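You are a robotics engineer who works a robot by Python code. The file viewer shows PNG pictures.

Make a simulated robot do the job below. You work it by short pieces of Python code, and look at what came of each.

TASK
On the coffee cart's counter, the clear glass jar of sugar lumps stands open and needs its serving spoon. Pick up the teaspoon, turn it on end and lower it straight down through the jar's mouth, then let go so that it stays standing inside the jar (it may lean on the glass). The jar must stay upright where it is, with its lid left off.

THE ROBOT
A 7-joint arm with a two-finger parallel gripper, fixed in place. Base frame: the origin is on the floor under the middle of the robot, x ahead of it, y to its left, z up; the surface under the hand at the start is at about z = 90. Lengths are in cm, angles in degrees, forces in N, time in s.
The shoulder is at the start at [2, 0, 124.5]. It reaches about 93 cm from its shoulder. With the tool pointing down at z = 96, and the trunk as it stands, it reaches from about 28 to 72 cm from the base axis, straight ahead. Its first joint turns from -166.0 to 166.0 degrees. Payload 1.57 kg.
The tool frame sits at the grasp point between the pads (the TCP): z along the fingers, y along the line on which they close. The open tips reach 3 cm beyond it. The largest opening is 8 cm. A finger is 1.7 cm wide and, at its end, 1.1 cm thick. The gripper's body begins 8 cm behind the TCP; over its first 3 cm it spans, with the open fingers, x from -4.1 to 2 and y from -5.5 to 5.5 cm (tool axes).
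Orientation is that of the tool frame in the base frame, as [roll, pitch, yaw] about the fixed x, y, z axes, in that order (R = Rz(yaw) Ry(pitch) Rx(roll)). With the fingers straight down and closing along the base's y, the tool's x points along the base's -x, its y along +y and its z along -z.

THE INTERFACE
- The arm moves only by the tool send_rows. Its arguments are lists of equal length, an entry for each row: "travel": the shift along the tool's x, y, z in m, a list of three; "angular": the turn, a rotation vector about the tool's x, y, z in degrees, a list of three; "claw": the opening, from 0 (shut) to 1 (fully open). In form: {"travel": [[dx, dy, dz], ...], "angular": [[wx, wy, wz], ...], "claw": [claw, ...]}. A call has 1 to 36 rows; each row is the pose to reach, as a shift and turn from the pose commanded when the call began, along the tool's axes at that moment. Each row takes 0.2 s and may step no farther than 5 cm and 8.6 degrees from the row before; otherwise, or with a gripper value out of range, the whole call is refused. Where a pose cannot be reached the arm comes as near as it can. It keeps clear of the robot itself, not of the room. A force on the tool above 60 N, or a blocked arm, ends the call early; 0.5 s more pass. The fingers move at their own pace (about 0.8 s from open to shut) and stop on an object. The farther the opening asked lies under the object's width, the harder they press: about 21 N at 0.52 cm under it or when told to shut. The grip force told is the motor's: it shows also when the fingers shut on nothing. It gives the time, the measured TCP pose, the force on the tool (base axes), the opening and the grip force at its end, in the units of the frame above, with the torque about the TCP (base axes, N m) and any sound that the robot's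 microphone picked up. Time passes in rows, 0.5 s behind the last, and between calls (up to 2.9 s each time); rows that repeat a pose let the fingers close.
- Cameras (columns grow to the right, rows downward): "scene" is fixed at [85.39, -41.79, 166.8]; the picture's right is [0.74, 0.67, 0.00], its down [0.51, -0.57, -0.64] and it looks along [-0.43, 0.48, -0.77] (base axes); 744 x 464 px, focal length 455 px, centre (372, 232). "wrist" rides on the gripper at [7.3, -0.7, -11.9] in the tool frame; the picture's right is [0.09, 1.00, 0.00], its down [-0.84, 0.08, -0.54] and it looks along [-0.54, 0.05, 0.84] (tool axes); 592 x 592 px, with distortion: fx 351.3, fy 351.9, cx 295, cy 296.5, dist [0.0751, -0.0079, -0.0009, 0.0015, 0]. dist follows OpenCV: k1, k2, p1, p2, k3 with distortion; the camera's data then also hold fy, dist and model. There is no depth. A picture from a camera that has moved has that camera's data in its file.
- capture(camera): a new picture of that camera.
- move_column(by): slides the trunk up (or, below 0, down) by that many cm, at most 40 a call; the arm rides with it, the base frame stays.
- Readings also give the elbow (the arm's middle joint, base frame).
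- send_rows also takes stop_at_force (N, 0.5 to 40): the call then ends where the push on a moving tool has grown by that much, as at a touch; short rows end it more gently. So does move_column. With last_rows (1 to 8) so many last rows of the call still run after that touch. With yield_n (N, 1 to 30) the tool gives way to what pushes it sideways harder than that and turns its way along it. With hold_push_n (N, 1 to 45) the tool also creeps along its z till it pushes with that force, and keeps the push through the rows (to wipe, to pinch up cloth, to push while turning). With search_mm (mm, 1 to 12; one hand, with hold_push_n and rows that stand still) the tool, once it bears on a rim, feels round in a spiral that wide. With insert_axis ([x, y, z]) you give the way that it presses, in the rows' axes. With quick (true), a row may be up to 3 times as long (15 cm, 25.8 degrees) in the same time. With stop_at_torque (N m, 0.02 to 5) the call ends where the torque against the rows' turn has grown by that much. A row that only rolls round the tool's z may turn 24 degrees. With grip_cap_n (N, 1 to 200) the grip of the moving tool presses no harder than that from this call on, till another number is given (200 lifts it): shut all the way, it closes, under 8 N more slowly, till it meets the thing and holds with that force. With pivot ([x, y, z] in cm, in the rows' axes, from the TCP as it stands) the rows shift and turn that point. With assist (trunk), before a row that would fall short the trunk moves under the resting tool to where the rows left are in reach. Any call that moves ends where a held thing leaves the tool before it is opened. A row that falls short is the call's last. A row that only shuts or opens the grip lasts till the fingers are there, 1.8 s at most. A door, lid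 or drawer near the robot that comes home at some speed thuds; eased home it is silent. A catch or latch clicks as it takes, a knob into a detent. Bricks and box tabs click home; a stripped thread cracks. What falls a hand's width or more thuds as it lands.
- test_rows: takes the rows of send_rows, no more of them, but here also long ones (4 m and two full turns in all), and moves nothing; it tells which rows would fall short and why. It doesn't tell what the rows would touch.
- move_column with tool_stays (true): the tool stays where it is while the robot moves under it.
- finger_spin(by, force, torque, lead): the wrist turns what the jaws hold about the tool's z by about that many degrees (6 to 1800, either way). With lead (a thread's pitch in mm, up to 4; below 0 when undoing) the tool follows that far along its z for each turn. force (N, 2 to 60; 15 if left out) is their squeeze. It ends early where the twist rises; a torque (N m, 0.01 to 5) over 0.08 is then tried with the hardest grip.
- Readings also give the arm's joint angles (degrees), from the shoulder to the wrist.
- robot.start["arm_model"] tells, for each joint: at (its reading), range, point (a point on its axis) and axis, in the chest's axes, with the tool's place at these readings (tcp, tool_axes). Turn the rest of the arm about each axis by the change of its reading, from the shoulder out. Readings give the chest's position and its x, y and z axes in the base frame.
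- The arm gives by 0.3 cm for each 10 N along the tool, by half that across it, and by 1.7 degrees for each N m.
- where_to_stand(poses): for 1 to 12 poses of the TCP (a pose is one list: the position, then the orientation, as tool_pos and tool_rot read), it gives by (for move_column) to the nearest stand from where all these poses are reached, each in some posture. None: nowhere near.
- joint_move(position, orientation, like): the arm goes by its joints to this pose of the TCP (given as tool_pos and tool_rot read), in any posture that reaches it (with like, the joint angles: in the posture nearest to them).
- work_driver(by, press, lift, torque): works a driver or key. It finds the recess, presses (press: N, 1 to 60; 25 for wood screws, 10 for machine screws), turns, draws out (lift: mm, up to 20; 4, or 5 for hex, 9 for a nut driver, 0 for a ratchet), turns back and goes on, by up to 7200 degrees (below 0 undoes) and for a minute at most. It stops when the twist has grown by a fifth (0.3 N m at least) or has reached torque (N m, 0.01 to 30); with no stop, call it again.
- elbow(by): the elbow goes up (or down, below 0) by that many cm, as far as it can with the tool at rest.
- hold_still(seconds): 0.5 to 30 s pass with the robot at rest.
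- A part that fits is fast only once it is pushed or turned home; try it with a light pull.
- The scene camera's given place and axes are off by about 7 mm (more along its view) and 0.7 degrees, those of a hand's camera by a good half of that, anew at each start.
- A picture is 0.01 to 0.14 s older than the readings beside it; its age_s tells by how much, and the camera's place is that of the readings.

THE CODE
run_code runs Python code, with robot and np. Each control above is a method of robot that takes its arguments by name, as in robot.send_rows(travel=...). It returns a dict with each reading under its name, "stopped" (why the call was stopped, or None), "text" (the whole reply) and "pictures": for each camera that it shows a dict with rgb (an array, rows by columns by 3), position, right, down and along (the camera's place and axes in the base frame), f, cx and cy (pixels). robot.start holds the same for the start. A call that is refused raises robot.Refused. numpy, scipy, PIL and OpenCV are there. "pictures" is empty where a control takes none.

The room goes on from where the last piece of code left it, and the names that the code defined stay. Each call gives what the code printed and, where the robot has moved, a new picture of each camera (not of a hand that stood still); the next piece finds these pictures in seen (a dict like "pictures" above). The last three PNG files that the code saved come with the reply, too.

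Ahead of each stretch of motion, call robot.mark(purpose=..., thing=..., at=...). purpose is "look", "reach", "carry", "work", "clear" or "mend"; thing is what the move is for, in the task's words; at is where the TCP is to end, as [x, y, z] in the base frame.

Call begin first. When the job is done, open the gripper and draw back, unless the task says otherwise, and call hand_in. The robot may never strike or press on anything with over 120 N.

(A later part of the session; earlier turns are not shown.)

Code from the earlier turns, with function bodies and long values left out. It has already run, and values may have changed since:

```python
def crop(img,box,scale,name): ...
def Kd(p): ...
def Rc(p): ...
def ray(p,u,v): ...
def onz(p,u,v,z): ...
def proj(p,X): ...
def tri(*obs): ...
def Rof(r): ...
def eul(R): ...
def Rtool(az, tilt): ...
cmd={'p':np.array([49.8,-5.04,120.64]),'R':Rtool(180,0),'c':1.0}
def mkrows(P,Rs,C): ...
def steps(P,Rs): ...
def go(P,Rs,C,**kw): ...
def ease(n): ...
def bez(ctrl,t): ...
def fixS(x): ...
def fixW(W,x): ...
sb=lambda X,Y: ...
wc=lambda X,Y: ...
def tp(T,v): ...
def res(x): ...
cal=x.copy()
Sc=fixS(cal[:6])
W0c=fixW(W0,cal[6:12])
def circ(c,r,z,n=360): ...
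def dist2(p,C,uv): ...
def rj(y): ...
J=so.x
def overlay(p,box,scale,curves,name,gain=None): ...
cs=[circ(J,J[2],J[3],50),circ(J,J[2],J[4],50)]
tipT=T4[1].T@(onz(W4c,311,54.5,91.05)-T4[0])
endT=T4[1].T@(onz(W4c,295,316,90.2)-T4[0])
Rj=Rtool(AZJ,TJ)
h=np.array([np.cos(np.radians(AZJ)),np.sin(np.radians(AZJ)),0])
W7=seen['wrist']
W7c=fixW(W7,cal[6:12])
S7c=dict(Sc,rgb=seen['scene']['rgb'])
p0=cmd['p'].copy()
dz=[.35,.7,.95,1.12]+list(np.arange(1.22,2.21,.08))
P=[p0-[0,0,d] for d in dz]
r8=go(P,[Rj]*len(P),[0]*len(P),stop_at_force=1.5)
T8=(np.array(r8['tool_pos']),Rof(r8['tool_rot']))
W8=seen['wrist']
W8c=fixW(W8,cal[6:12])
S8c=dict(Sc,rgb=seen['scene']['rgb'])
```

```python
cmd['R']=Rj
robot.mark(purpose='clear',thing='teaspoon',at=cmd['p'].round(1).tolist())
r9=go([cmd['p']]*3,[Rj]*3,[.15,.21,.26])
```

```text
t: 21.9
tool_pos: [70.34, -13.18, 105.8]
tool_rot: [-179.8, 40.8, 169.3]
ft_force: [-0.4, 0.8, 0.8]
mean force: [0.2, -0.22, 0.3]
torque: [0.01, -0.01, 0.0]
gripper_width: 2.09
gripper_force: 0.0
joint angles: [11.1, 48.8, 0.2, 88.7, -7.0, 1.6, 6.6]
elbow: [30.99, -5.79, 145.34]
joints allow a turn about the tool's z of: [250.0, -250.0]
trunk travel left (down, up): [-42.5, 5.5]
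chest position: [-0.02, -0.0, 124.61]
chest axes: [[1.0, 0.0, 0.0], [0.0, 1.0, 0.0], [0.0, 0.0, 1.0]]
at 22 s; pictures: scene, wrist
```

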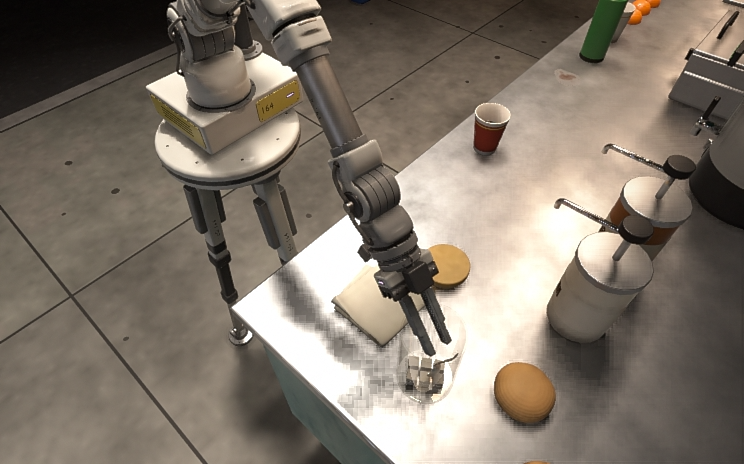

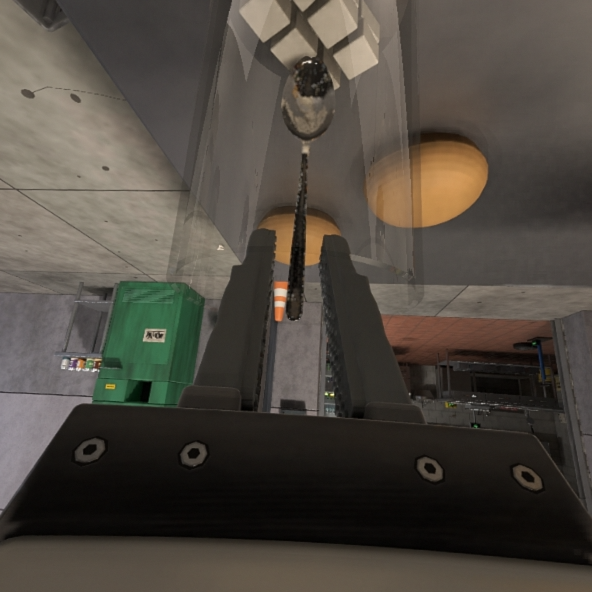

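```python
p0=cmd['p'].copy();Pe=p0+11*h+[0,0,14]
n=11;ts=ease(n);P=[bez([p0,p0+2.5*h+[0,0,7],Pe],t) for t in ts]
C=[.26+.74*np.clip((p[2]-p0[2]-5.5)/8,0,1) for p in P];print(np.round(C,2),steps(P,[Rj]*n))
robot.mark(purpose='clear',thing='teaspoon',at=Pe.round(1).tolist())
r10=go(P,[Rj]*n,C)
```

```text
[0.26 0.26 0.26 0.26 0.32 0.48 0.64 0.78 0.9  0.99 1.  ] (np.float64(2.2654527243699527), np.float64(0.0))
t: 24.6
tool_pos: [59.48, -11.34, 119.62]
tool_rot: [180.0, 41.1, 169.1]
ft_force: [0.9, 0.1, 0.9]
torque: [0.01, 0.03, 0.02]
gripper_width: 7.88
gripper_force: 0.0
joint angles: [13.8, 21.3, 3.1, 110.8, -6.4, 6.9, 5.5]
elbow: [17.68, -3.83, 156.61]
joints allow a turn about the tool's z of: [240.0, -240.0]
trunk travel left (down, up): [-42.5, 5.5]
chest position: [-0.0, -0.0, 124.61]
chest axes: [[1.0, 0.0, -0.0002], [0.0, 1.0, 0.0], [0.0002, 0.0, 1.0]]
at 25 s; pictures: scene, wrist
```

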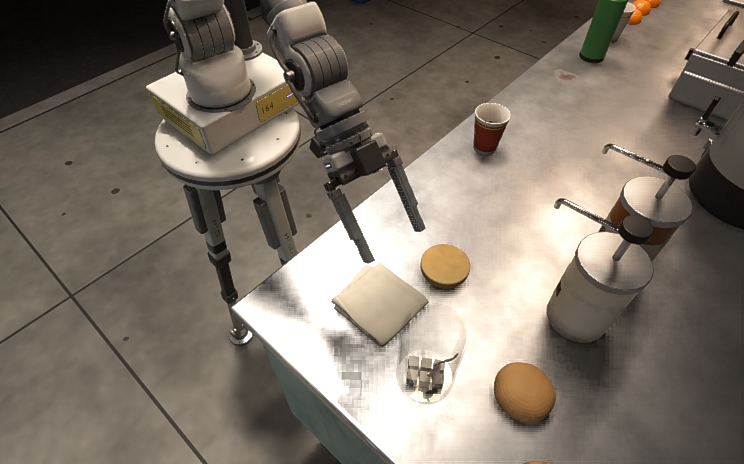

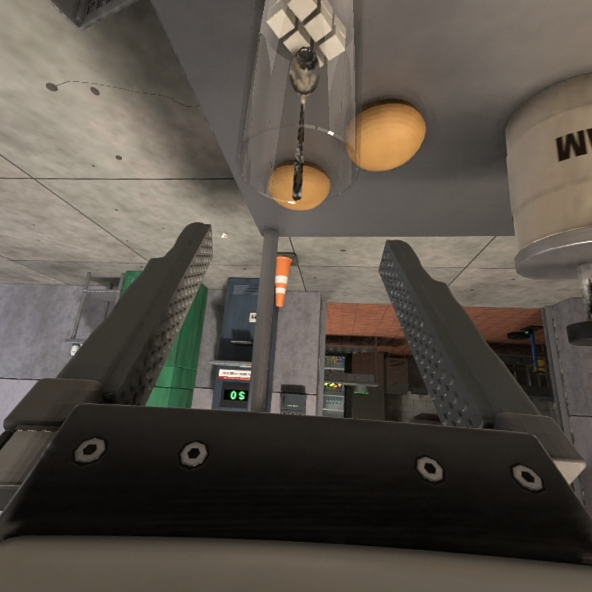

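```python
Wf=fixW(robot.capture(camera='wrist')['pictures']['wrist'],cal[6:12]);Sf=dict(Sc,rgb=robot.capture(camera='scene')['pictures']['scene']['rgb'])
overlay(Sf,(380,280,490,410),7,cs,'a.png');overlay(Wf,(220,0,390,220),4.5,cs,'b.png',(20,1.8))
e_,_=tri((Sf,457.5,353.5),(Wf,297,200));t_=onz(Wf,306,47,93.2);v=e_-t_
print(e_,t_,np.linalg.norm(v),'lean',np.degrees(np.arccos(v[2]/np.linalg.norm(v))))
```

```text
[ 75.13 -13.98 106.5 ] [ 71.54 -13.71  93.2 ] 13.778293155247708 lean 15.1408898507121
at 25 s; pictures: a.png, b.png
```

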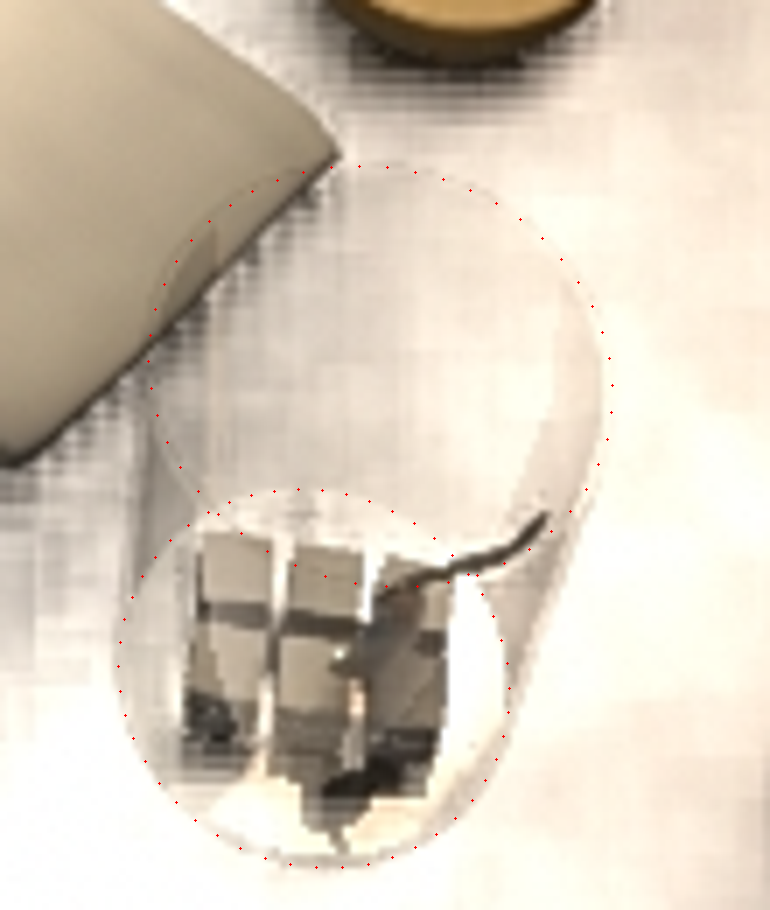

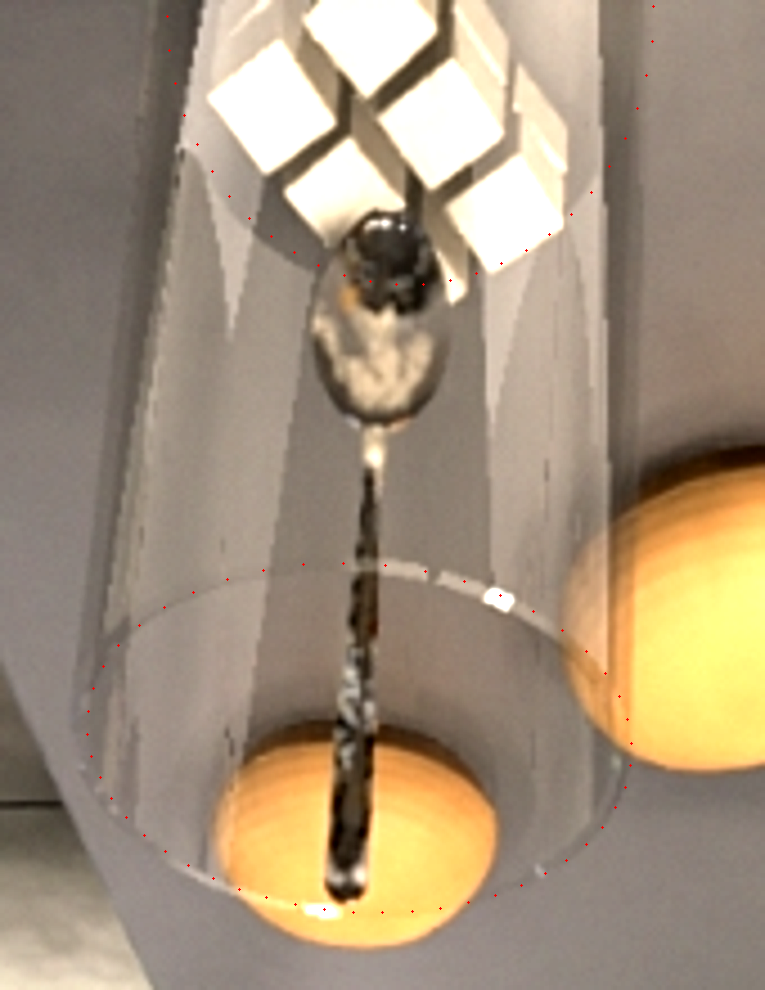

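Request:
hand_in()

```text
Handed in.
```

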